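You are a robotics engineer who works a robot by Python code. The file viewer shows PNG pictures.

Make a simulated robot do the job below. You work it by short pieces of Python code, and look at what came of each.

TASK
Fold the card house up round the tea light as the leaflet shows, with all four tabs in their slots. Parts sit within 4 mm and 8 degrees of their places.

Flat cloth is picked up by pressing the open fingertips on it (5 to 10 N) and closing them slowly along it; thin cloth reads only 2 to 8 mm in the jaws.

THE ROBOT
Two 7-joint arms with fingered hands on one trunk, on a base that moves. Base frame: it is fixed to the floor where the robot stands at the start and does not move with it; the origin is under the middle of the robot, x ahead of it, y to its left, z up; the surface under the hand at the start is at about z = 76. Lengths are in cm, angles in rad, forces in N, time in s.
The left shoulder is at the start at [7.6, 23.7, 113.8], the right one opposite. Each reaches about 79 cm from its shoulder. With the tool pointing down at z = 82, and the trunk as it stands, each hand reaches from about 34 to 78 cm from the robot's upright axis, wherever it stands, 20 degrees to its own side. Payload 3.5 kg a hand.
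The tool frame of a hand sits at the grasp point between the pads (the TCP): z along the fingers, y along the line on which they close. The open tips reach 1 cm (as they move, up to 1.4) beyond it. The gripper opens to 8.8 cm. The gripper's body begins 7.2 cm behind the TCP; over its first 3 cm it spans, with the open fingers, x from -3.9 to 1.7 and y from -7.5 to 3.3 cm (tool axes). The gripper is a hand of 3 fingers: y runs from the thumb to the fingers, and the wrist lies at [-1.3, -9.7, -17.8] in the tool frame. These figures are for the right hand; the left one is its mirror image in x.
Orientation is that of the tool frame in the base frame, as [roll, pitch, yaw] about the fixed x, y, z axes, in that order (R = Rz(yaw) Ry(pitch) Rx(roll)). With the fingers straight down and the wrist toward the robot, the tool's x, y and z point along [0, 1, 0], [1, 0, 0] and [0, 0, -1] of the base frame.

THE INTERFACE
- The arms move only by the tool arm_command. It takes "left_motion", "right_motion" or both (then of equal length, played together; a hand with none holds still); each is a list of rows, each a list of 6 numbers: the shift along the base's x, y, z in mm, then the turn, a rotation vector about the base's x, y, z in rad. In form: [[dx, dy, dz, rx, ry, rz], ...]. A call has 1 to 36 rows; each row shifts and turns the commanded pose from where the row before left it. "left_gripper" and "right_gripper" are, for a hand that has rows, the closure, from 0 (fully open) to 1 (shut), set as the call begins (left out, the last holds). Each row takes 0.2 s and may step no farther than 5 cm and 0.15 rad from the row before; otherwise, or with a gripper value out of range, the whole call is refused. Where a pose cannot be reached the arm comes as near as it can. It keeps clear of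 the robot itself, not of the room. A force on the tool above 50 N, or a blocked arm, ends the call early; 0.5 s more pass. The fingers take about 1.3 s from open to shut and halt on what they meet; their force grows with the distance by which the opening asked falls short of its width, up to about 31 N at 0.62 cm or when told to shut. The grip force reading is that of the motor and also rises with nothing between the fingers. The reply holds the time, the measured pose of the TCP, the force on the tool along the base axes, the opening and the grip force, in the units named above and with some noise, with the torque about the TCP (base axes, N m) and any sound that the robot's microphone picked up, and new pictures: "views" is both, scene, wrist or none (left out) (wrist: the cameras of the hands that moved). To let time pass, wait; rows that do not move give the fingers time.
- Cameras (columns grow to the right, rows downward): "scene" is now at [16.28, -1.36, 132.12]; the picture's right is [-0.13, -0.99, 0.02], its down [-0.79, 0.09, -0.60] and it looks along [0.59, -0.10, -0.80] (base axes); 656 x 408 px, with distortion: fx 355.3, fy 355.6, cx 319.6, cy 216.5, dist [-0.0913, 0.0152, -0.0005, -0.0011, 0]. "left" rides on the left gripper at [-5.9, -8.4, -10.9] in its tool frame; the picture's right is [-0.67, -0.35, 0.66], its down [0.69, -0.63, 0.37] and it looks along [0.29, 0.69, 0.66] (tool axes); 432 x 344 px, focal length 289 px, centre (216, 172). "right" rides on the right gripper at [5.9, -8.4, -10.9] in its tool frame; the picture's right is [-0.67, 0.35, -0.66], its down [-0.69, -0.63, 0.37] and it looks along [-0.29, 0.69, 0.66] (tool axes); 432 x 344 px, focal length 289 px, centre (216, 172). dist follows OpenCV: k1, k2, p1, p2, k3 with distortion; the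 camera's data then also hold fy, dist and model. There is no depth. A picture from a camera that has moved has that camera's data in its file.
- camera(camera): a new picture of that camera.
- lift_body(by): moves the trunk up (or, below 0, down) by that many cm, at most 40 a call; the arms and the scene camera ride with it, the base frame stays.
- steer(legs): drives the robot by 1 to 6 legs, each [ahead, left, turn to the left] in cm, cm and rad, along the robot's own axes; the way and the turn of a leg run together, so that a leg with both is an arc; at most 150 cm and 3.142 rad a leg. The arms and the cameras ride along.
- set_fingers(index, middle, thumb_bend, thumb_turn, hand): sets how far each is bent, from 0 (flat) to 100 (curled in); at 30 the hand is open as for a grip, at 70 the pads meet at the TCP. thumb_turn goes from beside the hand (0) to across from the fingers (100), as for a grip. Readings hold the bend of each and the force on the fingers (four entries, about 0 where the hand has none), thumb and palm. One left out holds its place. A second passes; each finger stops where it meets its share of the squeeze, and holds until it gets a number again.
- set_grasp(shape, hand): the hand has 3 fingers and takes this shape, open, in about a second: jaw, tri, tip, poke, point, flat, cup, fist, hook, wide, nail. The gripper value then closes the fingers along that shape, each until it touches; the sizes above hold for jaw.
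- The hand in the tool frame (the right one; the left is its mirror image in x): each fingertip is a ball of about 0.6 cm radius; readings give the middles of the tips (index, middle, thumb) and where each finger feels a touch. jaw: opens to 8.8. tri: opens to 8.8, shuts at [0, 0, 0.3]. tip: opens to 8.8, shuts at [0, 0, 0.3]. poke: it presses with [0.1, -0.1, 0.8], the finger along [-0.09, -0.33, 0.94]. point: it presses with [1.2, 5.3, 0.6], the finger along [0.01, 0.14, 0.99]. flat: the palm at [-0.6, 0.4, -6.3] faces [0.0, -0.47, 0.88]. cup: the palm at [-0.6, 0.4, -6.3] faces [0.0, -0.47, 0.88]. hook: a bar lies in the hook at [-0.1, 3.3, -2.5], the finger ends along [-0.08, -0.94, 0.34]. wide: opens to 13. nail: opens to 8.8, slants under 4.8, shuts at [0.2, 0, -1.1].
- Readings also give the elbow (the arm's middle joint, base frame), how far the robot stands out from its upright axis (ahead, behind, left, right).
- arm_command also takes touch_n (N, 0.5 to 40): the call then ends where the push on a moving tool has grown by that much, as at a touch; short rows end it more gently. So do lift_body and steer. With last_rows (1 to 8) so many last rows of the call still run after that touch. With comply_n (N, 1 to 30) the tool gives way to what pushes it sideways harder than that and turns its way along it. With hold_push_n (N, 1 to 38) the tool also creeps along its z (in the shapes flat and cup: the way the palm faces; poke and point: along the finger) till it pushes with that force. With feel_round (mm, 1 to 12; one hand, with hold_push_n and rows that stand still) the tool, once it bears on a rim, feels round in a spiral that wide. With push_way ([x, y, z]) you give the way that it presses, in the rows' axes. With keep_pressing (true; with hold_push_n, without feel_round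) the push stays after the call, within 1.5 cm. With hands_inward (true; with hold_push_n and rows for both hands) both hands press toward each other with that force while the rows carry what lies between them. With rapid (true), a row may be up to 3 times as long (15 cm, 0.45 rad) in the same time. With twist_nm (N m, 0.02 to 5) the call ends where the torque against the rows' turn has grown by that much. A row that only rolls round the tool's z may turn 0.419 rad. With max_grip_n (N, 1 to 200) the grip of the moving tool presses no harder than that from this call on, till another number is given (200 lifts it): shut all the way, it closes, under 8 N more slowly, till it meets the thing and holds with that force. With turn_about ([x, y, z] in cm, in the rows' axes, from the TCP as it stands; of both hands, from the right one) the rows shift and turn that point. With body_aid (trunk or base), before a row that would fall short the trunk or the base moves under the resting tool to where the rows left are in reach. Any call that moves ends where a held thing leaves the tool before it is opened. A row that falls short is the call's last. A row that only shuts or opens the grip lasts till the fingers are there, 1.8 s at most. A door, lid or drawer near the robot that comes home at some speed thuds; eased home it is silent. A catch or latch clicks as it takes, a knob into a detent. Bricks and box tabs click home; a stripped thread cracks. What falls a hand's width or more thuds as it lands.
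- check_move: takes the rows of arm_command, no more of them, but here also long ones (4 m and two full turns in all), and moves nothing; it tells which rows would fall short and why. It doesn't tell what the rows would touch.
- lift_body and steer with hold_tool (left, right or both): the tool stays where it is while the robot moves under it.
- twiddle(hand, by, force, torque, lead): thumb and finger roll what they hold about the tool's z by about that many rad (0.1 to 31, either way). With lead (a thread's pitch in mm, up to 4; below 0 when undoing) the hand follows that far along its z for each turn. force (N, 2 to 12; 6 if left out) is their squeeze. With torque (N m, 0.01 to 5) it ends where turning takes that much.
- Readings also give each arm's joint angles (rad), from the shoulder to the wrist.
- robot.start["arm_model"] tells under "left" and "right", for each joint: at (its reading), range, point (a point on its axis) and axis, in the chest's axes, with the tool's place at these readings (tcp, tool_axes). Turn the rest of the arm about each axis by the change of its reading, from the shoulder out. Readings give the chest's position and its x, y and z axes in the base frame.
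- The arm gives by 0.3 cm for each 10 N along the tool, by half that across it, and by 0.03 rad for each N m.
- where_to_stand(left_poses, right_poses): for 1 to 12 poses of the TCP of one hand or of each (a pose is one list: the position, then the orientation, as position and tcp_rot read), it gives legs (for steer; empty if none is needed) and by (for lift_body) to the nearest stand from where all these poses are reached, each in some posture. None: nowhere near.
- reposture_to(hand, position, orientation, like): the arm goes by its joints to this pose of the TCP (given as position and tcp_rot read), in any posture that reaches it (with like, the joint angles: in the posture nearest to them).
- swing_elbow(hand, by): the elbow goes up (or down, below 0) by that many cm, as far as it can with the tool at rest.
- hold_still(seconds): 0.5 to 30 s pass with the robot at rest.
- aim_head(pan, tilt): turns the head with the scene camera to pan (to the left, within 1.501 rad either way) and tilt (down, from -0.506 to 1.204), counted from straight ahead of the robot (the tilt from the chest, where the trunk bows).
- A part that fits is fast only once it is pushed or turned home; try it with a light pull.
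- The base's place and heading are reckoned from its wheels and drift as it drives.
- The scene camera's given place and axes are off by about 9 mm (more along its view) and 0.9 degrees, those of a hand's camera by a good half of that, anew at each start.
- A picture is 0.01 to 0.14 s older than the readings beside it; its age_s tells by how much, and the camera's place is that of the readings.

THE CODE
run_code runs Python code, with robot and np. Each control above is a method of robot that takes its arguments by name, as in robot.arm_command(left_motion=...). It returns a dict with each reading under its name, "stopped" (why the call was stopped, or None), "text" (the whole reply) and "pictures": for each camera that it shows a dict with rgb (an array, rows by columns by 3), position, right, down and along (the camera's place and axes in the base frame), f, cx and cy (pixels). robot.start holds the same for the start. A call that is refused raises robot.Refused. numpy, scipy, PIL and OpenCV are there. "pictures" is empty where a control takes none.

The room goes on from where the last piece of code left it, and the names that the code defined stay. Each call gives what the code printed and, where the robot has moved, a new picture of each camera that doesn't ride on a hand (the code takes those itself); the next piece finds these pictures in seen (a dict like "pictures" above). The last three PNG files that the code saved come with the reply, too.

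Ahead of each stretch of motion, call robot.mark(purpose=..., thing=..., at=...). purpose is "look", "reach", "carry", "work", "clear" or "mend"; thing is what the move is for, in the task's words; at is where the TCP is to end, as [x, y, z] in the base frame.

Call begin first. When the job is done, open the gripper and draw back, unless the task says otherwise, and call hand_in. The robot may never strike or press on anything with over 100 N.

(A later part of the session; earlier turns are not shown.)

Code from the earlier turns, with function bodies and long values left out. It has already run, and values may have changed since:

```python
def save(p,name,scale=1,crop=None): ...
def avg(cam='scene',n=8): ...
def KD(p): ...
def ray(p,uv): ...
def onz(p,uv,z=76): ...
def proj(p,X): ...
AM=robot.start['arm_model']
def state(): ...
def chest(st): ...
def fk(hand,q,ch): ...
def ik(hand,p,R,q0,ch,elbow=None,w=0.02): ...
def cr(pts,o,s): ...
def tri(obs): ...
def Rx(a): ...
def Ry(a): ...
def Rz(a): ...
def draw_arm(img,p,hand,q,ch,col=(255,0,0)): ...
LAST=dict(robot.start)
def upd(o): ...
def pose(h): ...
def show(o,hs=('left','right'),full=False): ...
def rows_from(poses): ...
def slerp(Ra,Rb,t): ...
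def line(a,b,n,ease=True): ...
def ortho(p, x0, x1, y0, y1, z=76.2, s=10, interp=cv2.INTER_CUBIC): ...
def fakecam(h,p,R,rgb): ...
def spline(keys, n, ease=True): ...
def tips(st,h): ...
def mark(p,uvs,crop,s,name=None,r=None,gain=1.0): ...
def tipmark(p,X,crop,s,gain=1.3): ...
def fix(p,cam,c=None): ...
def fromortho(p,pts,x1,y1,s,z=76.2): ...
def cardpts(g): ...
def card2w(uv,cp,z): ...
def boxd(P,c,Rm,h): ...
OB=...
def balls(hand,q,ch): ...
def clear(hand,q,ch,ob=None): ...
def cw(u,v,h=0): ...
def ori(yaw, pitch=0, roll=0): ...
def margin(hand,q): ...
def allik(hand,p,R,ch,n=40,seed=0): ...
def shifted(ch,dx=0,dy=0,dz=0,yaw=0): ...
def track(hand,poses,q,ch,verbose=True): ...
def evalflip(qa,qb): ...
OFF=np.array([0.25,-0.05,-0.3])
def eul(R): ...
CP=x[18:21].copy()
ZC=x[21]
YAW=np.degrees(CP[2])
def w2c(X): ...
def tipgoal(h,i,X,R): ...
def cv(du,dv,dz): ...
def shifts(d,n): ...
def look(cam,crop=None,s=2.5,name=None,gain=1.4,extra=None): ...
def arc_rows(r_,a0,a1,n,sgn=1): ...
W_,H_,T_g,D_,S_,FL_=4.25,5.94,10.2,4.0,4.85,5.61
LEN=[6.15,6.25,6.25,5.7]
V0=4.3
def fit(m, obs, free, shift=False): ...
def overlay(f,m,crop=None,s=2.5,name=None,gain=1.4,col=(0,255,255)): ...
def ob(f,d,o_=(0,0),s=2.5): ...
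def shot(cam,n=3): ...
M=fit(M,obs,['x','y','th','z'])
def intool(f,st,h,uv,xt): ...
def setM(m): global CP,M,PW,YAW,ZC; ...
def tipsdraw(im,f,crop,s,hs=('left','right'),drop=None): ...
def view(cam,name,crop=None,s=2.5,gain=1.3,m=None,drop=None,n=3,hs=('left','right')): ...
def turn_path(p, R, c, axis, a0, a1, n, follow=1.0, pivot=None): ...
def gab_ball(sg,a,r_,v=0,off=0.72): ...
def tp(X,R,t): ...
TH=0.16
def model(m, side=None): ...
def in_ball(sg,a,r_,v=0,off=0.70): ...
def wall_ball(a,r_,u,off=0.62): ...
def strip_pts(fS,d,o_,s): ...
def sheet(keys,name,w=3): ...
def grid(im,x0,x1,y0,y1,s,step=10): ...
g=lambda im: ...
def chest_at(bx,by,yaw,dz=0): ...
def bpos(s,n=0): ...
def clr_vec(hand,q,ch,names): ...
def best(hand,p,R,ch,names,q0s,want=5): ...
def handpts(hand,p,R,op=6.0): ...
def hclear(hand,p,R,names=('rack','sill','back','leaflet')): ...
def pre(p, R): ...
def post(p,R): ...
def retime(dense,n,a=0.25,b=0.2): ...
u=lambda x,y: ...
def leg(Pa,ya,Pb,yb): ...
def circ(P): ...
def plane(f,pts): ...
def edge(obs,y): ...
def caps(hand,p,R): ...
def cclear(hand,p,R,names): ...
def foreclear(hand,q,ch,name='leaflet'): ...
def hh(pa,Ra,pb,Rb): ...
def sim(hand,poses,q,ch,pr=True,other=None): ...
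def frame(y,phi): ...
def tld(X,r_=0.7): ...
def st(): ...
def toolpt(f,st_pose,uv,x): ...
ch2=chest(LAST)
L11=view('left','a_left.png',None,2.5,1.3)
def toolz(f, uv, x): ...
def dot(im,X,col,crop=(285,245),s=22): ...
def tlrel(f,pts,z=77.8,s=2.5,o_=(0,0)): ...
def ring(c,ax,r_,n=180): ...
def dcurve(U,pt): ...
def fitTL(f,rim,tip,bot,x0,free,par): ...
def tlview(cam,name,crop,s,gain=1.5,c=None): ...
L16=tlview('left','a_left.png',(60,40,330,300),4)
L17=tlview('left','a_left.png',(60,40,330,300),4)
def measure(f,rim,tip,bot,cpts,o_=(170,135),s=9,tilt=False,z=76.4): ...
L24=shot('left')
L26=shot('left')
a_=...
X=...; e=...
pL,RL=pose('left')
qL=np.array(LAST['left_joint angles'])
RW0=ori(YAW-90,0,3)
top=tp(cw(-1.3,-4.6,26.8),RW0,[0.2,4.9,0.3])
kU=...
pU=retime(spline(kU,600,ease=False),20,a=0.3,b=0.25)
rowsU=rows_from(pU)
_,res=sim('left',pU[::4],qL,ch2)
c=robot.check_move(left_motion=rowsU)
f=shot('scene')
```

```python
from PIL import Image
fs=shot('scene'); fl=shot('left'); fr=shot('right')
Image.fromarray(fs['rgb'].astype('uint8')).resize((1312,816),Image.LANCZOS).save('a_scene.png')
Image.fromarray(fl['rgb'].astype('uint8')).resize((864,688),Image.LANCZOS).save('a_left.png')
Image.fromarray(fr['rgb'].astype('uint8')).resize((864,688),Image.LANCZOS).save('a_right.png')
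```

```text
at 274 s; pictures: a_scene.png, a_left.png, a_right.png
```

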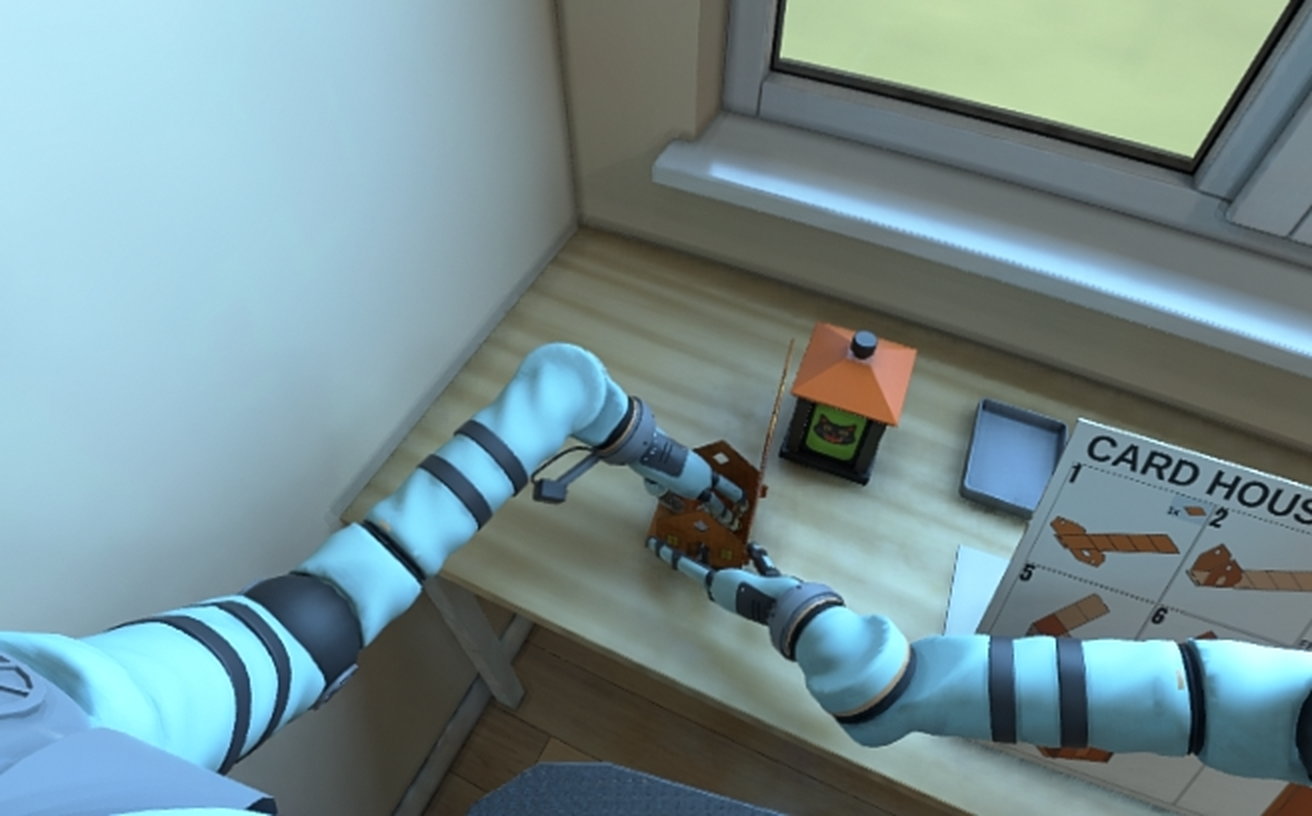

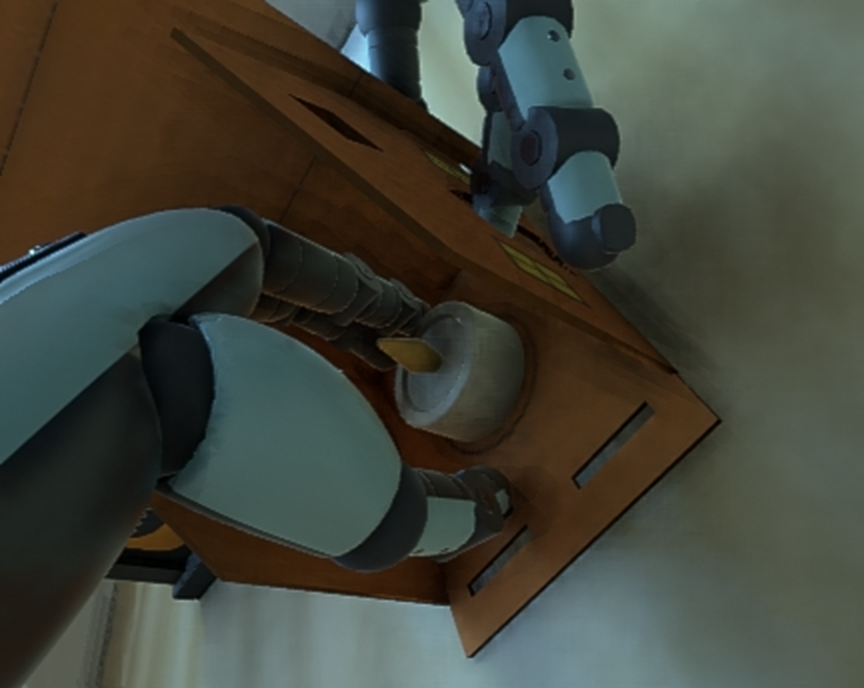

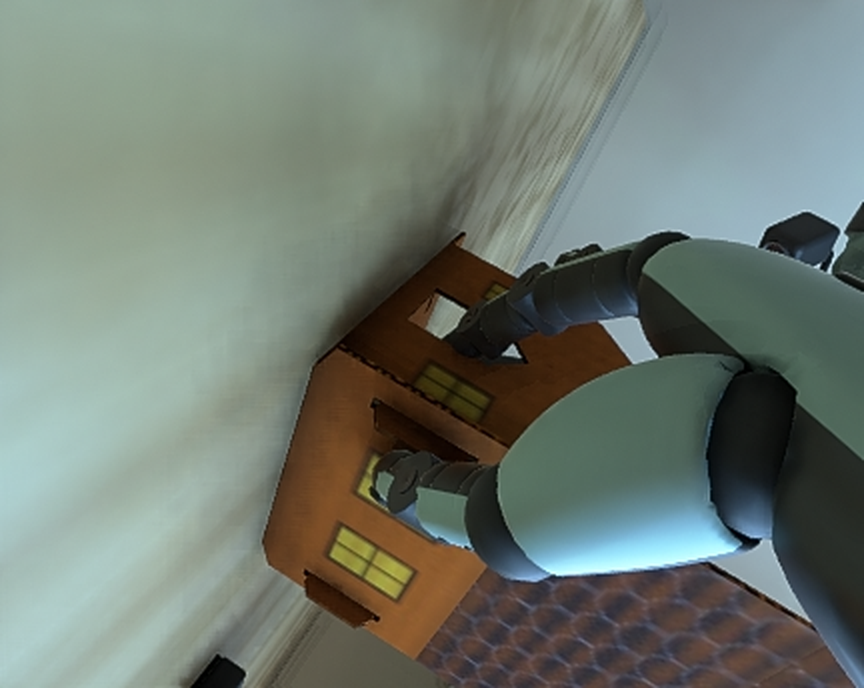

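```python
print(OB, OFF, YAW, CP, ZC)
import os
print(sorted([f for f in os.listdir('.') if f.endswith('.png')])[:400])
print(AM['left']['range'])
ch2=chest(LAST)
q0=np.array(LAST['left_joint angles']); print(fk('left',q0,ch2)[2].round(1))
```

```text
{'leaflet': (array([ 36.603, -40.436,  89.45 ]), array([[-0.051,  0.501, -0.864],
       [-0.999, -0.026,  0.044],
       [ 0.   ,  0.865,  0.501]]), array([20.8  , 15.083,  0.3  ])), 'lantern': (array([58.8, -5.3, 82.3]), array([[ 0.998,  0.063,  0.   ],
       [-0.063,  0.998, -0.   ],
       [-0.   ,  0.   ,  1.   ]]), array([5.4, 5.4, 6. ])), 'knob': (array([58.8, -5.3, 90. ]), array([[ 0.998,  0.063,  0.   ],
       [-0.063,  0.998, -0.   ],
       [-0.   ,  0.   ,  1.   ]]), array([2. , 2. , 2.3])), 'wall': (array([ 51.384,  50.23 , 100.   ]), array([[ 0.993,  0.118,  0.   ],
       [-0.118,  0.993, -0.   ],
       [-0.   ,  0.   ,  1.   ]]), array([200,  10, 200])), 'back': (array([ 95.23 ,  34.816, 100.   ]), array([[ 0.993,  0.118,  0.   ],
       [-0.118,  0.993, -0.   ],
       [-0.   ,  0.   ,  1.   ]]), array([ 10, 200, 200])), 'sill': (array([ 75.969, -42.335,  92.5  ]), array([[ 0.993,  0.118,  0.   ],
       [-0.118,  0.993, -0.   ],
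       [-0.   ,  0.   ,  1.   ]]), array([ 5. , 65. ,  1.8])), 'table': (array([ 51.099, -31.293,  74.8  ]), array([[ 0.993,  0.118,  0.   ],
       [-0.118,  0.993, -0.   ],
       [-0.   ,  0.   ,  1.   ]]), array([28. , 70. ,  1.5])), 'rack': (array([ 58.4 , -47.85,  81.  ]), array([[ 0.993,  0.122,  0.   ],
       [-0.122,  0.993, -0.   ],
       [-0.   ,  0.   ,  1.   ]]), array([0.3, 8.5, 5. ])), 'strip': (array([48.727,  9.47 , 86.596]), array([[ 0.996, -0.047,  0.075],
       [-0.088, -0.528,  0.845],
       [ 0.   ,  0.848,  0.53 ]]), array([ 4.85, 12.2 ,  0.1 ]))} [ 0.25 -0.05 -0.3 ] 1.1 [43.588  5.097  0.019] 76.22
['a.png', 'a_left.png', 'a_right.png', 'a_scene.png', 'b.png', 'c.png', 'l.png', 'r.png']
[[-1.15192, 2.96706], [-0.40143, 2.56563], [-2.56563, 2.56563], [0.03491, 2.51327], [-2.86234, 2.86234], [-2.86234, 2.86234], [-3.00197, 3.00197]]
[[  0.7  12.7 121.5]
 [  1.2  19.4 121.6]
 [  4.5  22.  113.6]
 [ 14.8  27.1  95.7]
 [ 23.9  25.1  93.5]
 [ 42.2  18.7  94.3]
 [ 43.   15.   90.4]]
at 274 s; pictures: none, as the robot has not moved
```

```python
pL,RL=pose('left'); q0=np.array(LAST['left_joint angles'])
tipoff=np.array([0.2,6.4,-0.25])
for yaw,pitch,roll in [(-90,0,3),(-90,0,20),(-90,0,30),(-90,-10,20),(-90,-10,30),(-75,0,20),(-75,-10,20),(-60,0,10),(-90,0,40)]:
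    R1=ori(YAW+yaw,pitch,roll)
    top=tp(cw(-1.0,-5.5,26.2),R1,tipoff)
    keys=[(pL,RL),(pL+[0,0,3],RL),(pL+[0,0.5,12],ori(YAW-90,4,min(roll,12))),(top[0]+[0,3.5,-0.5],R1),top]
    P=spline(keys,25,ease=False)
    q,r=sim('left',P,q0,ch2,pr=False)
    print(yaw,pitch,roll,top[0].round(1),r,'elbow',fk('left',q,ch2)[2][3].round(0),'wrist',fk('left',q,ch2)[2][5].round(0),q.round(2))
print(robot.check_move(left_motion=rowsU)['text'])
```

```text
-90 0 3 [ 42.4   6.  102.2] (np.float64(0.0), np.float64(0.69), np.float64(33.7), np.float64(1.7)) elbow [ 24.  34. 107.] wrist [ 42.  16. 120.] [ 0.88  0.63 -0.48  1.82  2.01 -1.87 -0.01]
-90 0 20 [ 42.5   6.  102.1] (np.float64(0.0), np.float64(0.47), np.float64(33.7), np.float64(2.0)) elbow [ 21.  34. 104.] wrist [ 37.  16. 120.] [ 0.74  0.59 -0.41  2.04  1.71 -1.8  -0.12]
-90 0 30 [ 42.5   6.  102.1] (np.float64(0.0), np.float64(0.36), np.float64(33.7), np.float64(3.0)) elbow [ 19.  33. 101.] wrist [ 34.  16. 118.] [ 0.64  0.55 -0.37  2.15  1.53 -1.76 -0.23]
-90 -10 20 [ 42.1   5.9 103.2] (np.float64(0.0), np.float64(0.43), np.float64(33.6), np.float64(1.7)) elbow [ 24.  33. 107.] wrist [ 36.  12. 122.] [ 0.87  0.63 -0.53  2.06  1.72 -1.94  0.11]
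-90 -10 30 [ 42.    5.9 103.1] (np.float64(0.0), np.float64(0.31), np.float64(33.7), np.float64(2.4)) elbow [ 22.  33. 104.] wrist [ 33.  12. 121.] [ 0.77  0.58 -0.49  2.19  1.51 -1.93  0.04]
-75 0 20 [ 40.8   5.7 102.1] (np.float64(0.0), np.float64(0.32), np.float64(33.7), np.float64(2.3)) elbow [ 21.  33. 103.] wrist [ 33.  14. 120.] [ 0.71  0.58 -0.45  2.19  1.51 -1.86  0.24]
-75 -10 20 [ 40.5   5.5 103.2] (np.float64(0.0), np.float64(0.32), np.float64(32.8), np.float64(1.8)) elbow [ 24.  33. 107.] wrist [ 33.  10. 122.] [ 0.89  0.62 -0.59  2.17  1.61 -2.03  0.5 ]
-60 0 10 [ 39.3   5.  102.1] (np.float64(0.0), np.float64(0.29), np.float64(33.7), np.float64(1.8)) elbow [ 22.  34. 104.] wrist [ 32.  12. 120.] [ 0.76  0.61 -0.51  2.21  1.53 -1.93  0.66]
-90 0 40 [ 42.6   6.  102.1] (np.float64(0.0), np.float64(0.28), np.float64(33.7), np.float64(4.4)) elbow [17. 32. 99.] wrist [ 32.  16. 117.] [ 0.53  0.48 -0.34  2.23  1.33 -1.7  -0.38]
every row is in reach
left fingertips at the last pose, as now bent (base frame): [[41.7, 0.4, 103.1], [43.2, 0.5, 103.1], [42.1, 6.6, 103.1]]
at 274 s; pictures: scene
```

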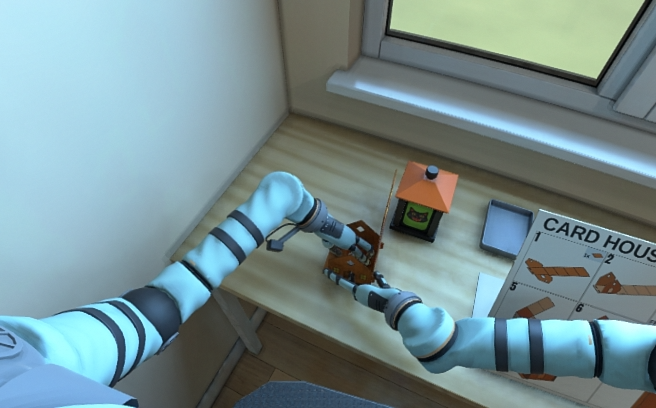

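```python
pL,RL=pose('left'); q0=np.array(LAST['left_joint angles'])
ft=np.array(LAST['left_fingertips'])
mid=ft[:2].mean(0)
X0=pL+RL@mid; c0=w2c(X0)[0]; print(c0)
keys=[(pL,RL),(pL+[0,0,1.8],RL),tp(cw(c0[0]-0.1,c0[1]+0.5,6.5),RL,mid),tp(cw(0.3,-1.6,12.5),ori(YAW-90,4,15),mid),tp(cw(-0.3,-1.3,20.5),ori(YAW-90,0,32),mid)]
dense=spline(keys,300,ease=False); pU=retime(dense,11,0.45,0.25); rowsU=rows_from(pU)
q,r=sim('left',pU,q0,ch2,pr=False); print(r,fk('left',q,ch2)[2][3].round(0))
pR,RR=pose('right')
for (p,R),rw in zip(pU[1:],rowsU):
    print(np.round(rw,2),w2c(p+ft@R.T).round(1).tolist(),hh(pR,RR,p,R))
print(robot.check_move(left_motion=rowsU)['text'])
```

```text
[ 0.867 -2.702  1.489]
(np.float64(0.0), np.float64(0.41), np.float64(33.7), np.float64(5.4)) [14. 33. 98.]
[0.   0.   7.36 0.   0.   0.  ] [[0.1, -2.6, 2.1], [1.6, -2.8, 2.3], [0.7, 3.4, 1.5]] (7.3, 'knuck', 'knuck')
[-0.01  0.06 13.02  0.    0.    0.  ] [[0.1, -2.6, 3.4], [1.6, -2.8, 3.6], [0.7, 3.4, 2.8]] (7.6, 'knuck', 'knuck')
[-0.57  2.99 18.88  0.    0.    0.  ] [[0.0, -2.3, 5.3], [1.6, -2.5, 5.5], [0.6, 3.7, 4.7]] (8.4, 'knuck', 'knuck')
[-1.22  3.41 23.21  0.   -0.01  0.  ] [[-0.1, -2.0, 7.6], [1.5, -2.1, 7.8], [0.5, 4.1, 7.0]] (9.7, 'knuck', 'knuck')
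[-1.9   2.6  23.94  0.01 -0.04  0.  ] [[-0.3, -1.7, 9.9], [1.3, -1.9, 10.2], [0.4, 4.3, 9.4]] (10.8, 'knuck', 'th1')
[-2.08  1.79 22.98  0.02 -0.05  0.  ] [[-0.5, -1.5, 12.1], [1.1, -1.7, 12.4], [0.2, 4.5, 11.8]] (11.6, 'knuck', 'th1')
[-1.82  1.04 21.28  0.02 -0.05  0.  ] [[-0.6, -1.4, 14.1], [0.9, -1.6, 14.6], [0.0, 4.6, 13.9]] (12.6, 'knuck', 'th1')
[-1.85  0.9  21.03  0.02 -0.07  0.01] [[-0.7, -1.3, 16.1], [0.7, -1.5, 16.6], [-0.2, 4.7, 16.0]] (13.8, 'knuck', 'th1')
[-1.77  0.63 19.46  0.02 -0.07  0.01] [[-0.9, -1.3, 18.0], [0.6, -1.4, 18.6], [-0.3, 4.8, 18.0]] (14.9, 'knuck', 'th1')
[-1.45  0.28 15.26  0.01 -0.07  0.01] [[-0.9, -1.2, 19.4], [0.5, -1.4, 20.1], [-0.5, 4.8, 19.6]] (15.9, 'knuck', 'th1')
[-0.74  0.04  7.56  0.01 -0.04  0.  ] [[-1.0, -1.2, 20.1], [0.4, -1.4, 20.9], [-0.5, 4.8, 20.3]] (16.3, 'flange', 'knuck')
every row is in reach
left fingertips at the last pose, as now bent (base frame): [[42.7, 3.7, 96.4], [44.1, 3.7, 97.1], [43.0, 9.9, 96.7]]
at 274 s; pictures: scene
```

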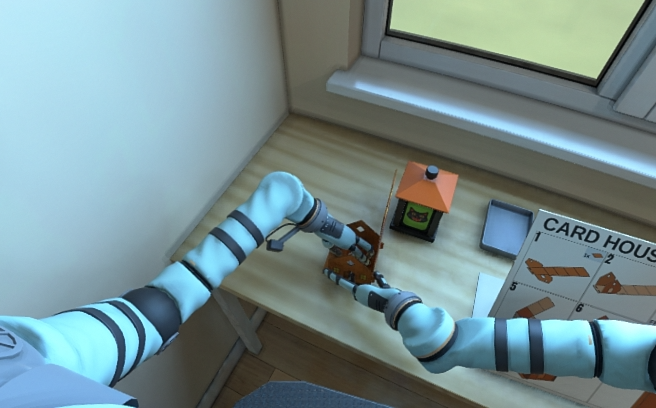

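```python
rowsU[0][1]-=0.7; rowsU[2][1]+=0.7
robot.mark(purpose='clear',thing='tea light',at=[float(x) for x in pU[-1][0].round(1)])
o=upd(robot.arm_command(left_motion=rowsU)); show(o)
print(w2c(tips(LAST,'left')).round(2), w2c(tips(LAST,'right')).round(2))
fl=view('left','l.png',s=2,gain=1.4); fs=view('scene','a.png',crop=(250,100,480,330),s=4)
```

```text
t 276.3 stopped None
left pos [42.99, 8.61, 96.81] rot [-3.139, -0.555, 0.015] F [-0.1, 0.2, -0.4] open 4.94 grip 0.1 ff [0.1, 0.0, 0.0, 0.0, 0.0, 0.1] elbow [14.58, 32.98, 98.18] q [0.463, 0.518, -0.318, 2.105, 1.421, -1.641, -0.49]
right pos [40.78, 0.39, 79.7] rot [-2.906, 1.072, -2.736] F [1.2, -0.2, 0.8] open 2.86 grip 2.8 ff [2.6, 0.1, 0.0, 0.0, 2.9, 0.0] elbow [27.55, -36.47, 103.81] q [0.908, 0.525, -1.669, 1.716, -0.328, -0.833, 0.569]
  | left joints allow a turn about the tool's z of: [4.887, -1.222]
[[-0.89 -1.29 20.08]
 [ 0.48 -1.42 20.84]
 [-0.36  5.05 20.45]] [[-3.65 -0.85  2.29]
 [-5.52  4.07  4.05]
 [-2.88 -5.21  2.95]]
at 276 s; pictures: scene, l.png, a.png
```

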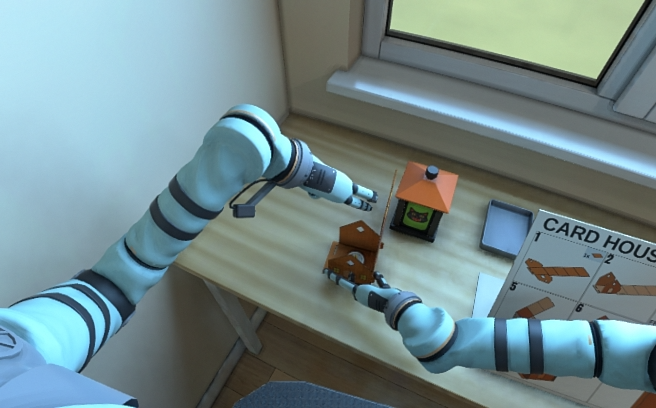

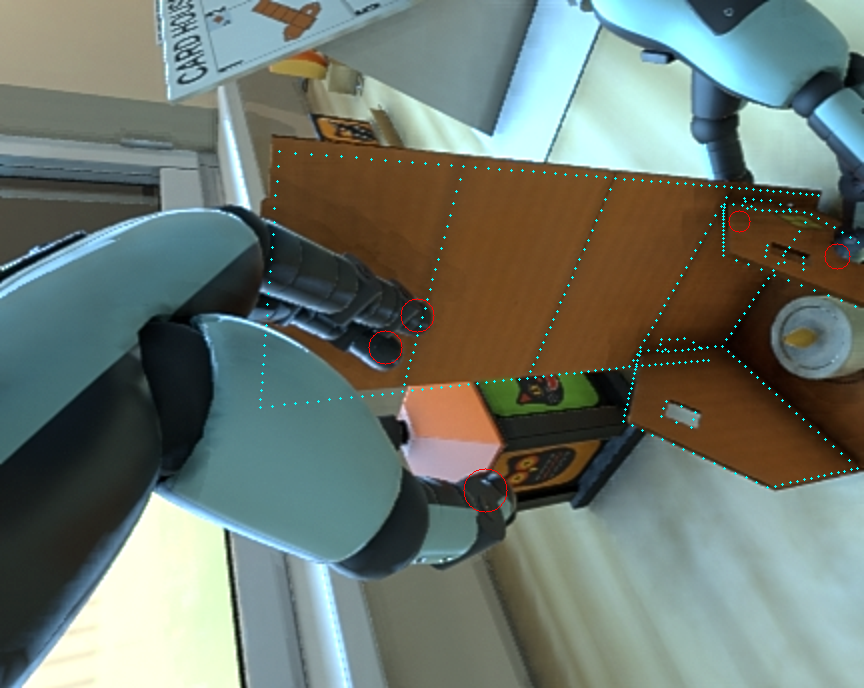

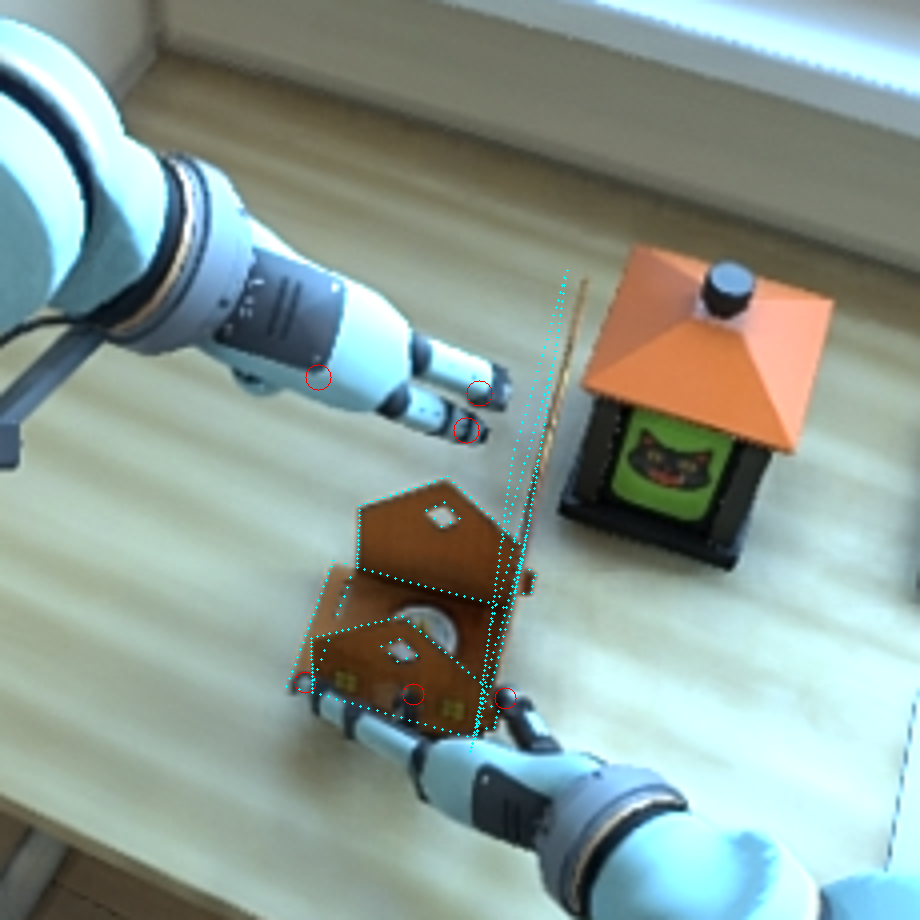

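```python
mark(fl,[],(110,50,432,260),3.5,'l.png',gain=1.8)
mark(fs,[],(310,160,410,295),8,'a.png',gain=1.5)
fr=view('right','r.png',s=2,gain=1.5)
```

```text
at 276 s; pictures: l.png, a.png, r.png
```

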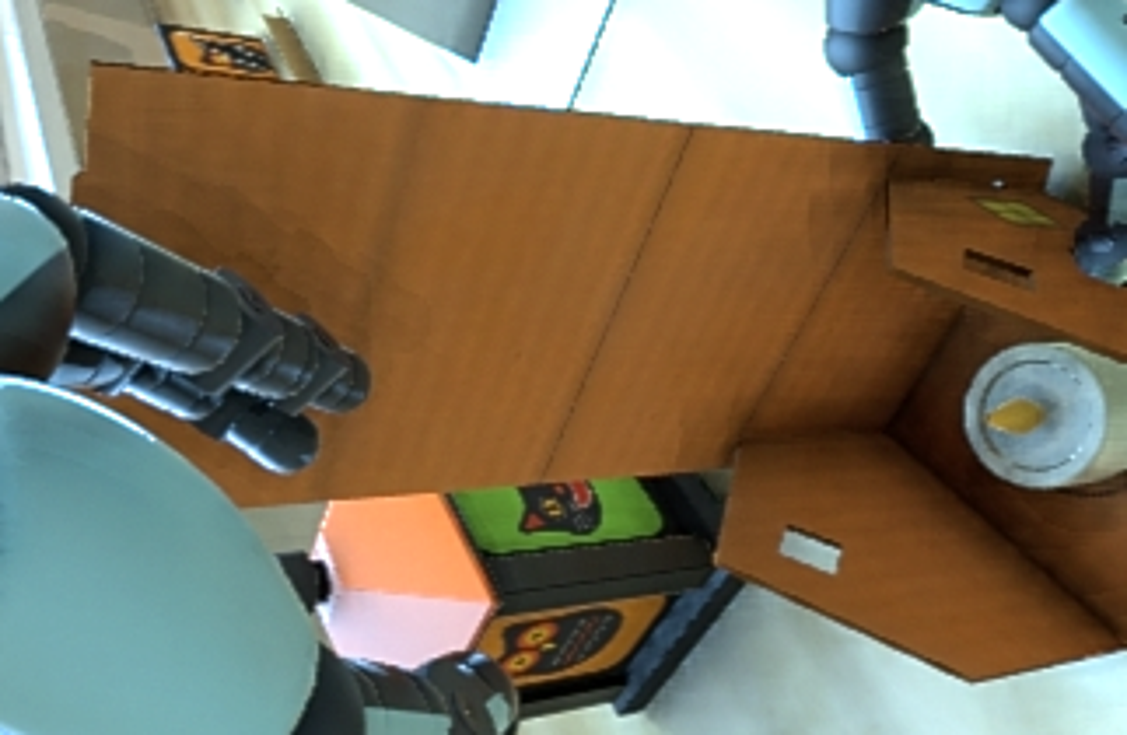

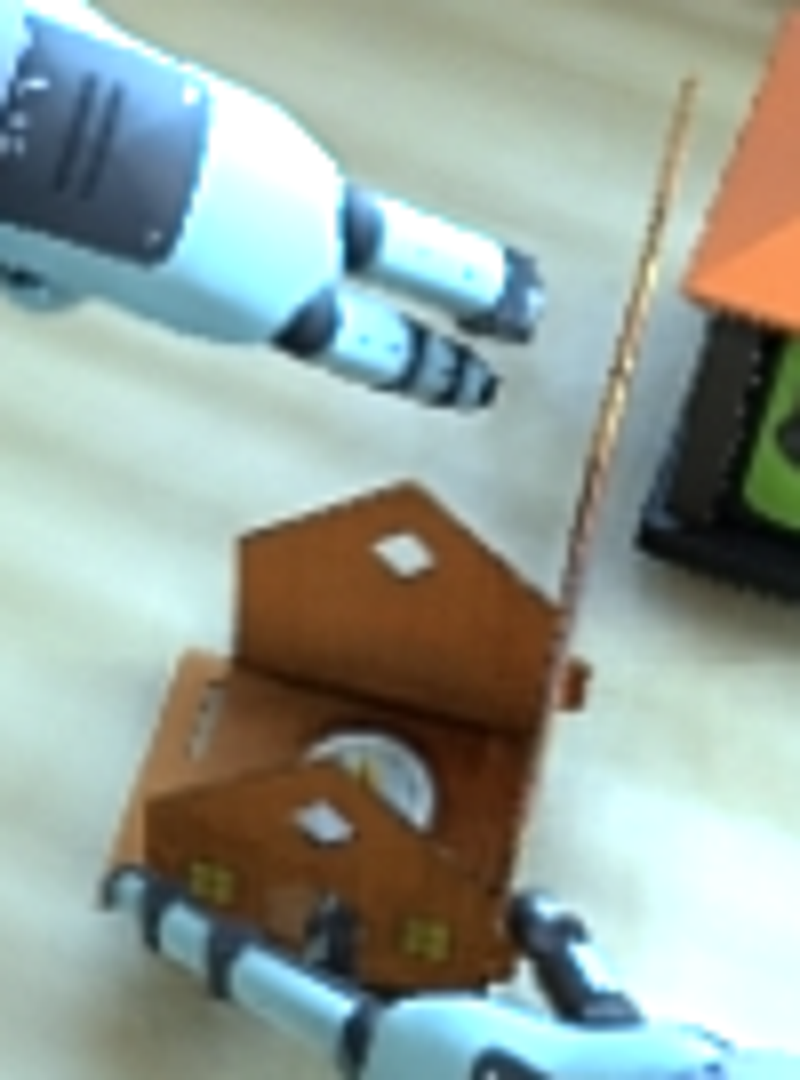

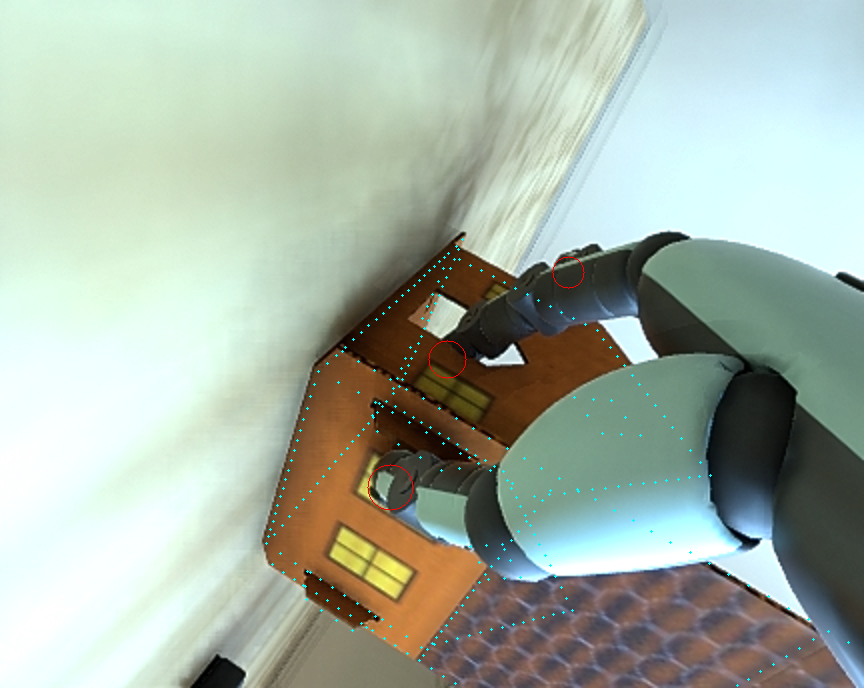

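```python
print(LEN,V0,TH,S_,W_,H_,T_g,FL_)
obs=ob(fl,{'en':(92,63),'c3n':(420,97),'c3f':(325,500),'c2n':(692,127),'c2f':(543,480),'c1f':(728,466),'ft':(714,565),'feL':(975,683),'sn':(1052,157),'hfR':(888,432),'nt':(890,268)},(110,50),3.5)
obs+=ob(fs,{'ef':(692,78),'ft':(412,480),'feL':(238,540),'flf':(185,652),'nt':(322,760),'neL':(145,800)},(310,160),8)
m=fit(M,obs,['x','y','th','a0','a1'])
print(m)
```

```text
[6.15, 6.25, 6.25, 5.7] 4.3 0.16 4.85 4.25 5.94 10.2 5.61
{'x': 43.37, 'y': 5.25, 'th': 1.83, 'a0': 91.61, 'a1': -2.63} res [ 1.1 -0.1 -0.3  0.1 -2.5 -0.9 -0.1 -0.  -0.7  0.7 -0.5  1.2 -0.  -0.8 -0.8 -1.4  0.8  1.6 -0.5 -0.4  0.1 -1.1 -1.3 -0.8 -1.  -0.3 -1.2 -0.4 -1.1 -0.7 -0.7
 -0.2 -1.3  0.5]
{'x': 43.369479417617335, 'y': 5.254763123496107, 'z': 76.22, 'th': 1.8298756210184575, 'gf': 90, 'gn': 90, 'a0': 91.61217787760098, 'a1': -2.6287164274195924, 'a2': 0, 'a3': 0, 'side': {'n': -1}, 'rx': 0, 'ry': 0}
at 276 s; pictures: none, as the robot has not moved
```

```python
mark(fl,[],(120,60,160,115),18,'l.png',gain=2.0)
P_=model(m)
def onplane(f,uv,X0,n):
    A=onz(f,uv,0.0); A=np.array(A).reshape(-1)[:3]; d=A-f['position']; t=((X0-f['position'])@n)/(d@n); return f['position']+t*d
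ex=(P_['ef']-P_['en']); ex/=np.linalg.norm(ex); ez=P_['en']-P_['c3n']; ez/=np.linalg.norm(ez); nn=np.cross(ex,ez)
for k,u in {'en':(92,63),'tb':(86,170),'tt':(73,176),'c3n':(420,97),'c3f':(325,500),'c2n':(692,127),'c2f':(543,480),'c1f':(728,466)}.items():
    X=onplane(fl,cr([u],(110,50),3.5)[0],P_['c3n'],nn)-(P_['c3n']+P_['c3f'])/2; print(k,round(X@ex,2),round(X@ez,2))
```

```text
en -4.84 5.76
tb -3.02 5.75
tt -2.9 5.95
c3n -4.86 -0.02
c3f 4.97 -0.25
c2n -4.85 -6.26
c2f 4.77 -6.3
c1f 4.69 -12.48
at 276 s; pictures: l.png
```

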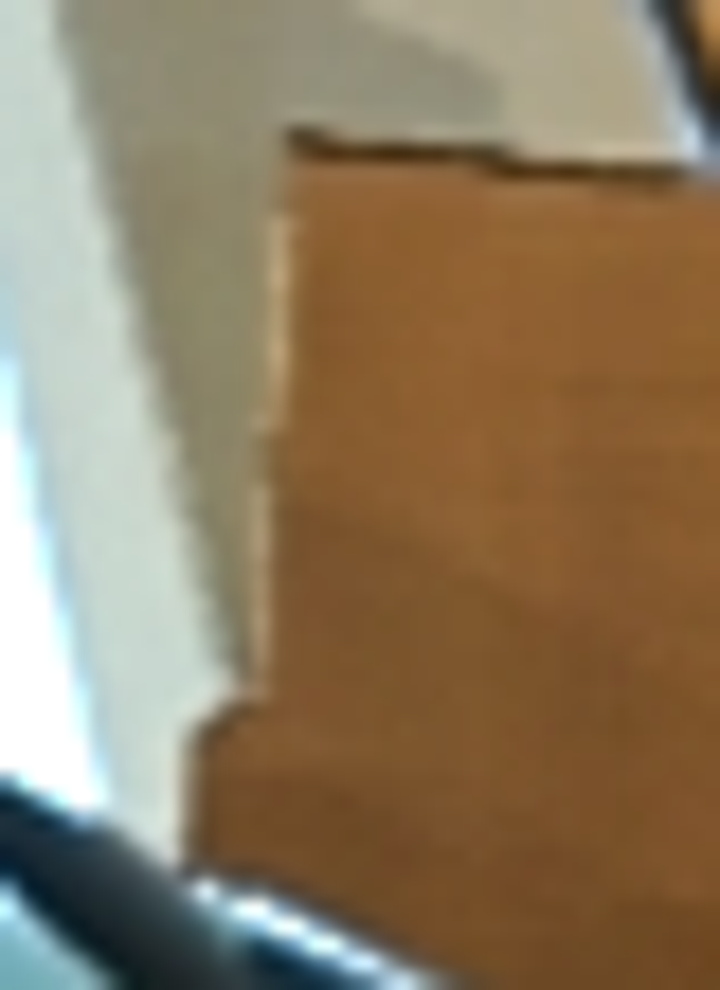

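```python
robot.mark(purpose='reach',thing='roof of the card house',at=[42.6,6.5,97.8])
o=upd(robot.set_fingers(index=20,middle=20,thumb_bend=0,hand='left')); show(o,('left',))
print(LAST['left_fingertips'],LAST['left_bend']); print(w2c(tips(LAST,'left')).round(2))
fl=view('left','l.png',s=2,gain=1.4,m=m); fs=view('scene','a.png',crop=(250,100,480,330),s=4,m=m)
```

```text
t 277.5 stopped None
left pos [42.99, 8.61, 96.77] rot [-3.14, -0.553, 0.014] F [-0.8, -0.5, 0.1] open 8.91 grip 0.0 ff [0.0, 0.0, 0.0, 0.1, 0.0, 0.0] elbow [14.58, 32.98, 98.18] q [0.463, 0.518, -0.318, 2.103, 1.422, -1.641, -0.49]
[[-0.63, 5.52, 0.07], [0.92, 6.26, 0.03], [0.6, -4.78, 0.09]] [25.0, 21.0, 35.0, 99.0]
[[-1.05 -1.99 20.15]
 [ 0.24 -2.74 21.  ]
 [ 0.05  8.3  20.8 ]]
at 277 s; pictures: scene, l.png, a.png
```

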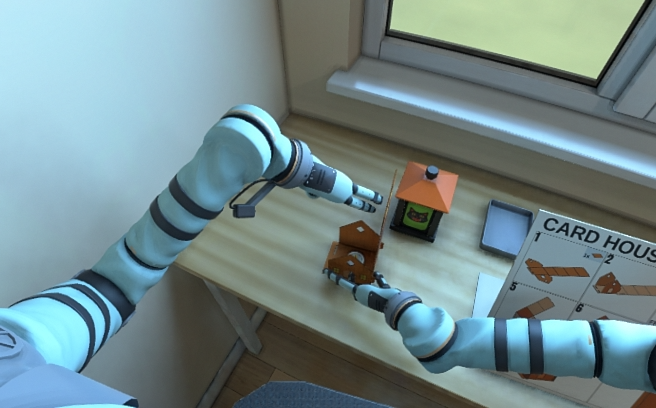

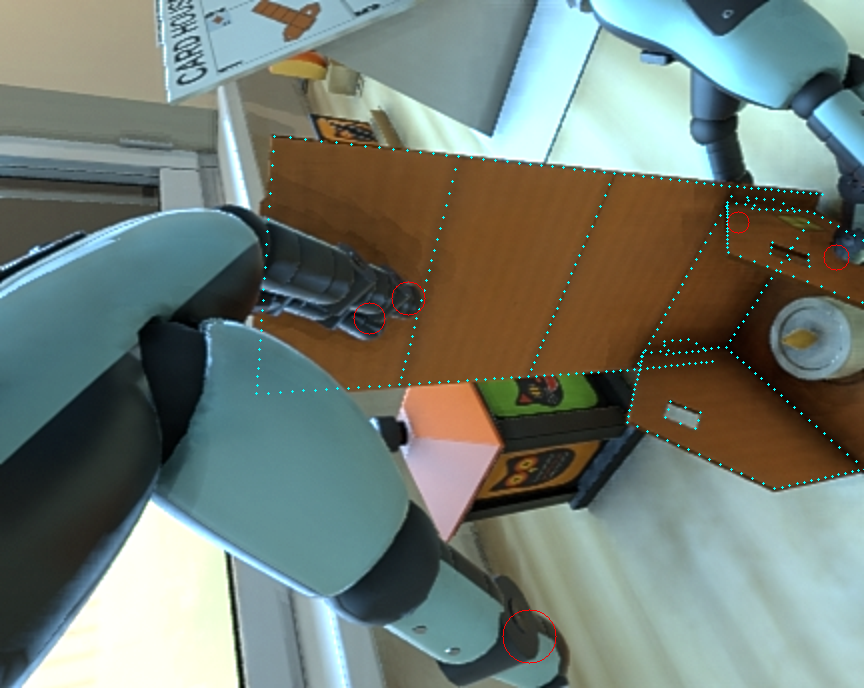

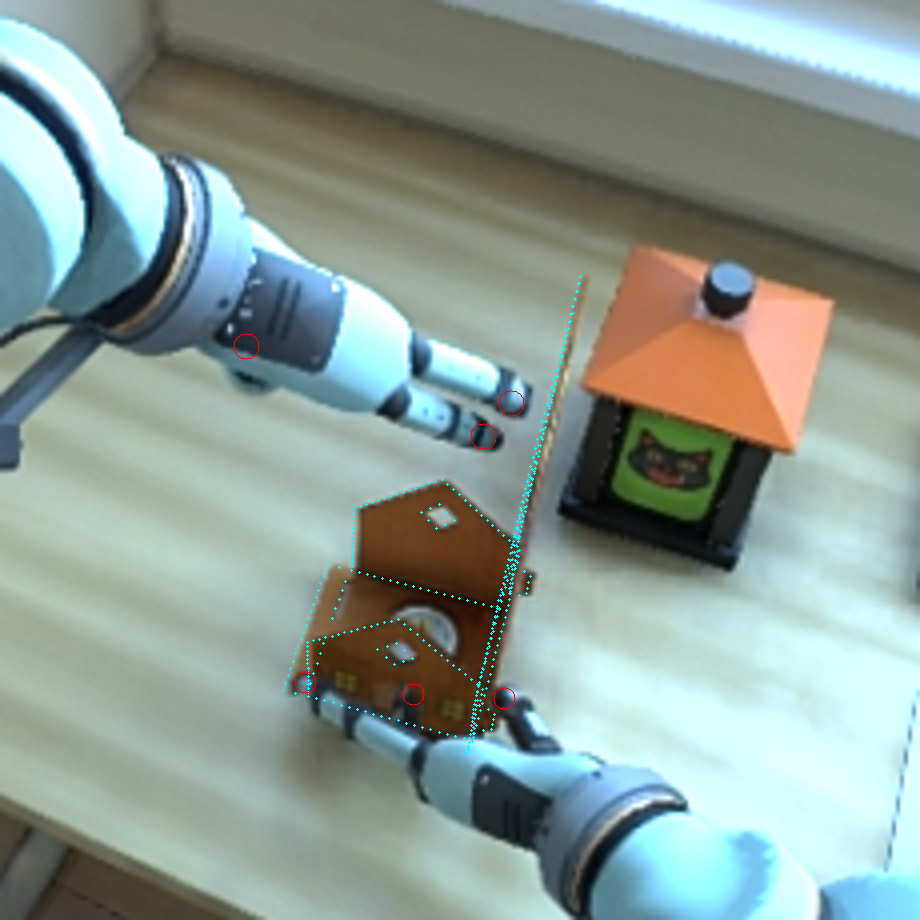

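```python
o=st(); print(LAST['t'],LAST['left_fingertips'],LAST['left_bend'])
```

```text
[39.0, 0.0, 74.0, 98.0] [[0.69, 3.98, 0.29], [-0.91, 8.93, -1.65], [0.56, -0.49, 0.2]] [[0.79, 3.65, -0.24], None, [0.44, 0.0, -0.08]]
[[-3.65 -0.85  2.29]
 [-5.52  4.07  4.05]
 [-2.88 -5.21  2.95]]
277.5 [[-0.63, 5.52, 0.07], [0.92, 6.26, 0.03], [0.6, -4.78, 0.09]] [25.0, 21.0, 35.0, 99.0]
at 277 s; pictures: none, as the robot has not moved
```

```python
o=robot.camera(camera='left'); print([k for k in o.keys()]); upd(o)
print(LAST['t'],LAST['left_fingertips'],LAST['left_bend'])
print(o['text'][:1500])
```

```text
['stopped', 'text', 'taken', 'pictures']
277.5 [[-0.63, 5.52, 0.07], [0.92, 6.26, 0.03], [0.6, -4.78, 0.09]] [25.0, 21.0, 35.0, 99.0]
taken
at 277 s; pictures: none, as the robot has not moved
```

```python
fl2=view('left','l.png',s=2,gain=1.6,m=m)
print(np.abs(fl2['rgb'].astype(float)-fl['rgb']).mean())
```

```text
0.8828237151880562
at 277 s; pictures: l.png
```

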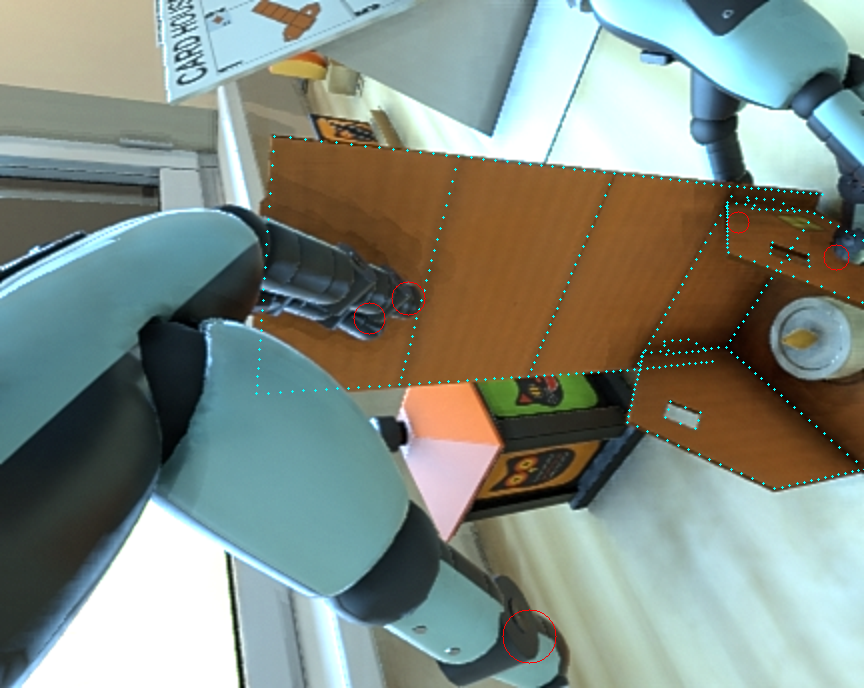

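```python
pL,RL=pose('left'); q0=np.array(LAST['left_joint angles']); ft=np.array(LAST['left_fingertips']); ti=ft[0]
for roll,pitch in((32,0),(36,0),(36,-5),(40,-5)):
    R1=ori(YAW-90,pitch,roll); Rm_=slerp(RL,R1,0.6) if False else ori(YAW-90,pitch*0.6,32+(roll-32)*0.8)
    keys=[(pL,RL),tp(cw(-1.2,-2.2,24.3),Rm_,ti),tp(cw(-1.35,-4.0,26.2),R1,ti),tp(cw(-1.45,-6.0,25.3),R1,ti),tp(cw(-1.5,-6.4,22.4),ori(YAW-90,pitch,roll-3),ti)]
    pO=retime(spline(keys,300,ease=False),10,0.25,0.3)
    q,r=sim('left',pO,q0,ch2,pr=False); print(roll,pitch,r,fk('left',q,ch2)[2][3].round(0),q.round(2))
```

```text
32 0 (np.float64(0.0), np.float64(0.35), np.float64(32.6), np.float64(3.9)) [ 18.  31. 100.] [ 0.6   0.48 -0.42  2.1   1.42 -1.72 -0.28]
36 0 (np.float64(0.0), np.float64(0.31), np.float64(32.7), np.float64(4.3)) [17. 31. 99.] [ 0.56  0.46 -0.41  2.14  1.35 -1.69 -0.33]
36 -5 (np.float64(0.0), np.float64(0.28), np.float64(31.9), np.float64(4.3)) [ 19.  31. 100.] [ 0.61  0.47 -0.46  2.16  1.31 -1.78 -0.2 ]
40 -5 (np.float64(0.0), np.float64(0.24), np.float64(32.0), np.float64(4.8)) [17. 30. 98.] [ 0.56  0.45 -0.46  2.2   1.22 -1.75 -0.26]
at 277 s; pictures: none, as the robot has not moved
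```

```python
roll,pitch=36,-5
R1=ori(YAW-90,pitch,roll); Rm_=ori(YAW-90,pitch*0.6,32+(roll-32)*0.8)
keys=[(pL,RL),tp(cw(-1.2,-2.2,24.3),Rm_,ti),tp(cw(-1.35,-4.0,26.2),R1,ti),tp(cw(-1.45,-6.0,25.3),R1,ti),tp(cw(-1.5,-6.3,22.6),ori(YAW-90,pitch,roll-2),ti)]
pO=retime(spline(keys,300,ease=False),10,0.25,0.3); rowsO=rows_from(pO)
for (p,R) in pO: print(w2c(p+ft[:2]@R.T).round(1).tolist())
robot.mark(purpose='reach',thing='roof of the card house',at=[float(x) for x in pO[-1][0].round(1)])
o=upd(robot.arm_command(left_motion=rowsO,max_grip_n=200)); show(o)
print(LAST['left_fingertips'],LAST['left_bend'],LAST['right_bend']); print(w2c(tips(LAST,'left')).round(2))
fl=view('left','l.png',s=2,gain=1.4,m=m); fs=view('scene','a.png',crop=(250,100,480,330),s=4,m=m)
```

```text
[[-1.1, -2.0, 20.2], [0.2, -2.7, 21.0]]
[[-1.1, -2.0, 20.7], [0.2, -2.7, 21.5]]
[[-1.1, -2.0, 21.7], [0.2, -2.8, 22.6]]
[[-1.1, -2.1, 23.0], [0.1, -2.8, 23.9]]
[[-1.2, -2.2, 24.2], [0.1, -2.9, 25.1]]
[[-1.3, -2.8, 25.5], [0.0, -3.5, 26.4]]
[[-1.3, -4.0, 26.2], [-0.1, -4.7, 27.1]]
[[-1.4, -5.7, 25.6], [-0.2, -6.5, 26.5]]
[[-1.5, -6.2, 24.5], [-0.2, -6.9, 25.4]]
[[-1.5, -6.3, 23.3], [-0.2, -7.0, 24.2]]
[[-1.5, -6.3, 22.6], [-0.2, -7.0, 23.4]]
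t 279.9 stopped None
left pos [42.3, 4.15, 99.79] rot [-3.054, -0.592, 0.024] F [-0.1, -0.5, -0.2] open 10.91 grip 0.0 ff [0.0, 0.0, 0.1, 0.1, 0.0, 0.0] elbow [18.24, 30.87, 99.58] q [0.597, 0.468, -0.466, 2.18, 1.285, -1.777, -0.197]
right pos [40.78, 0.38, 79.7] rot [-2.906, 1.072, -2.736] F [-0.1, 0.9, -0.2] open 2.88 grip 2.8 ff [2.6, 0.1, 0.0, 0.0, 2.8, 0.0] elbow [27.75, -36.46, 103.92] q [0.908, 0.525, -1.669, 1.716, -0.328, -0.833, 0.569]
  | left joints allow a turn about the tool's z of: [5.061, -1.396]
[[-0.6, 6.1, -0.26], [0.9, 6.37, -0.05], [0.72, -6.26, -0.48]] [20.0, 20.0, 8.0, 100.0] [39.0, 0.0, 74.0, 98.0]
[[-1.62 -7.02 23.01]
 [-0.25 -7.27 23.65]
 [-1.31  5.27 24.82]]
at 280 s; pictures: scene, l.png, a.png
```

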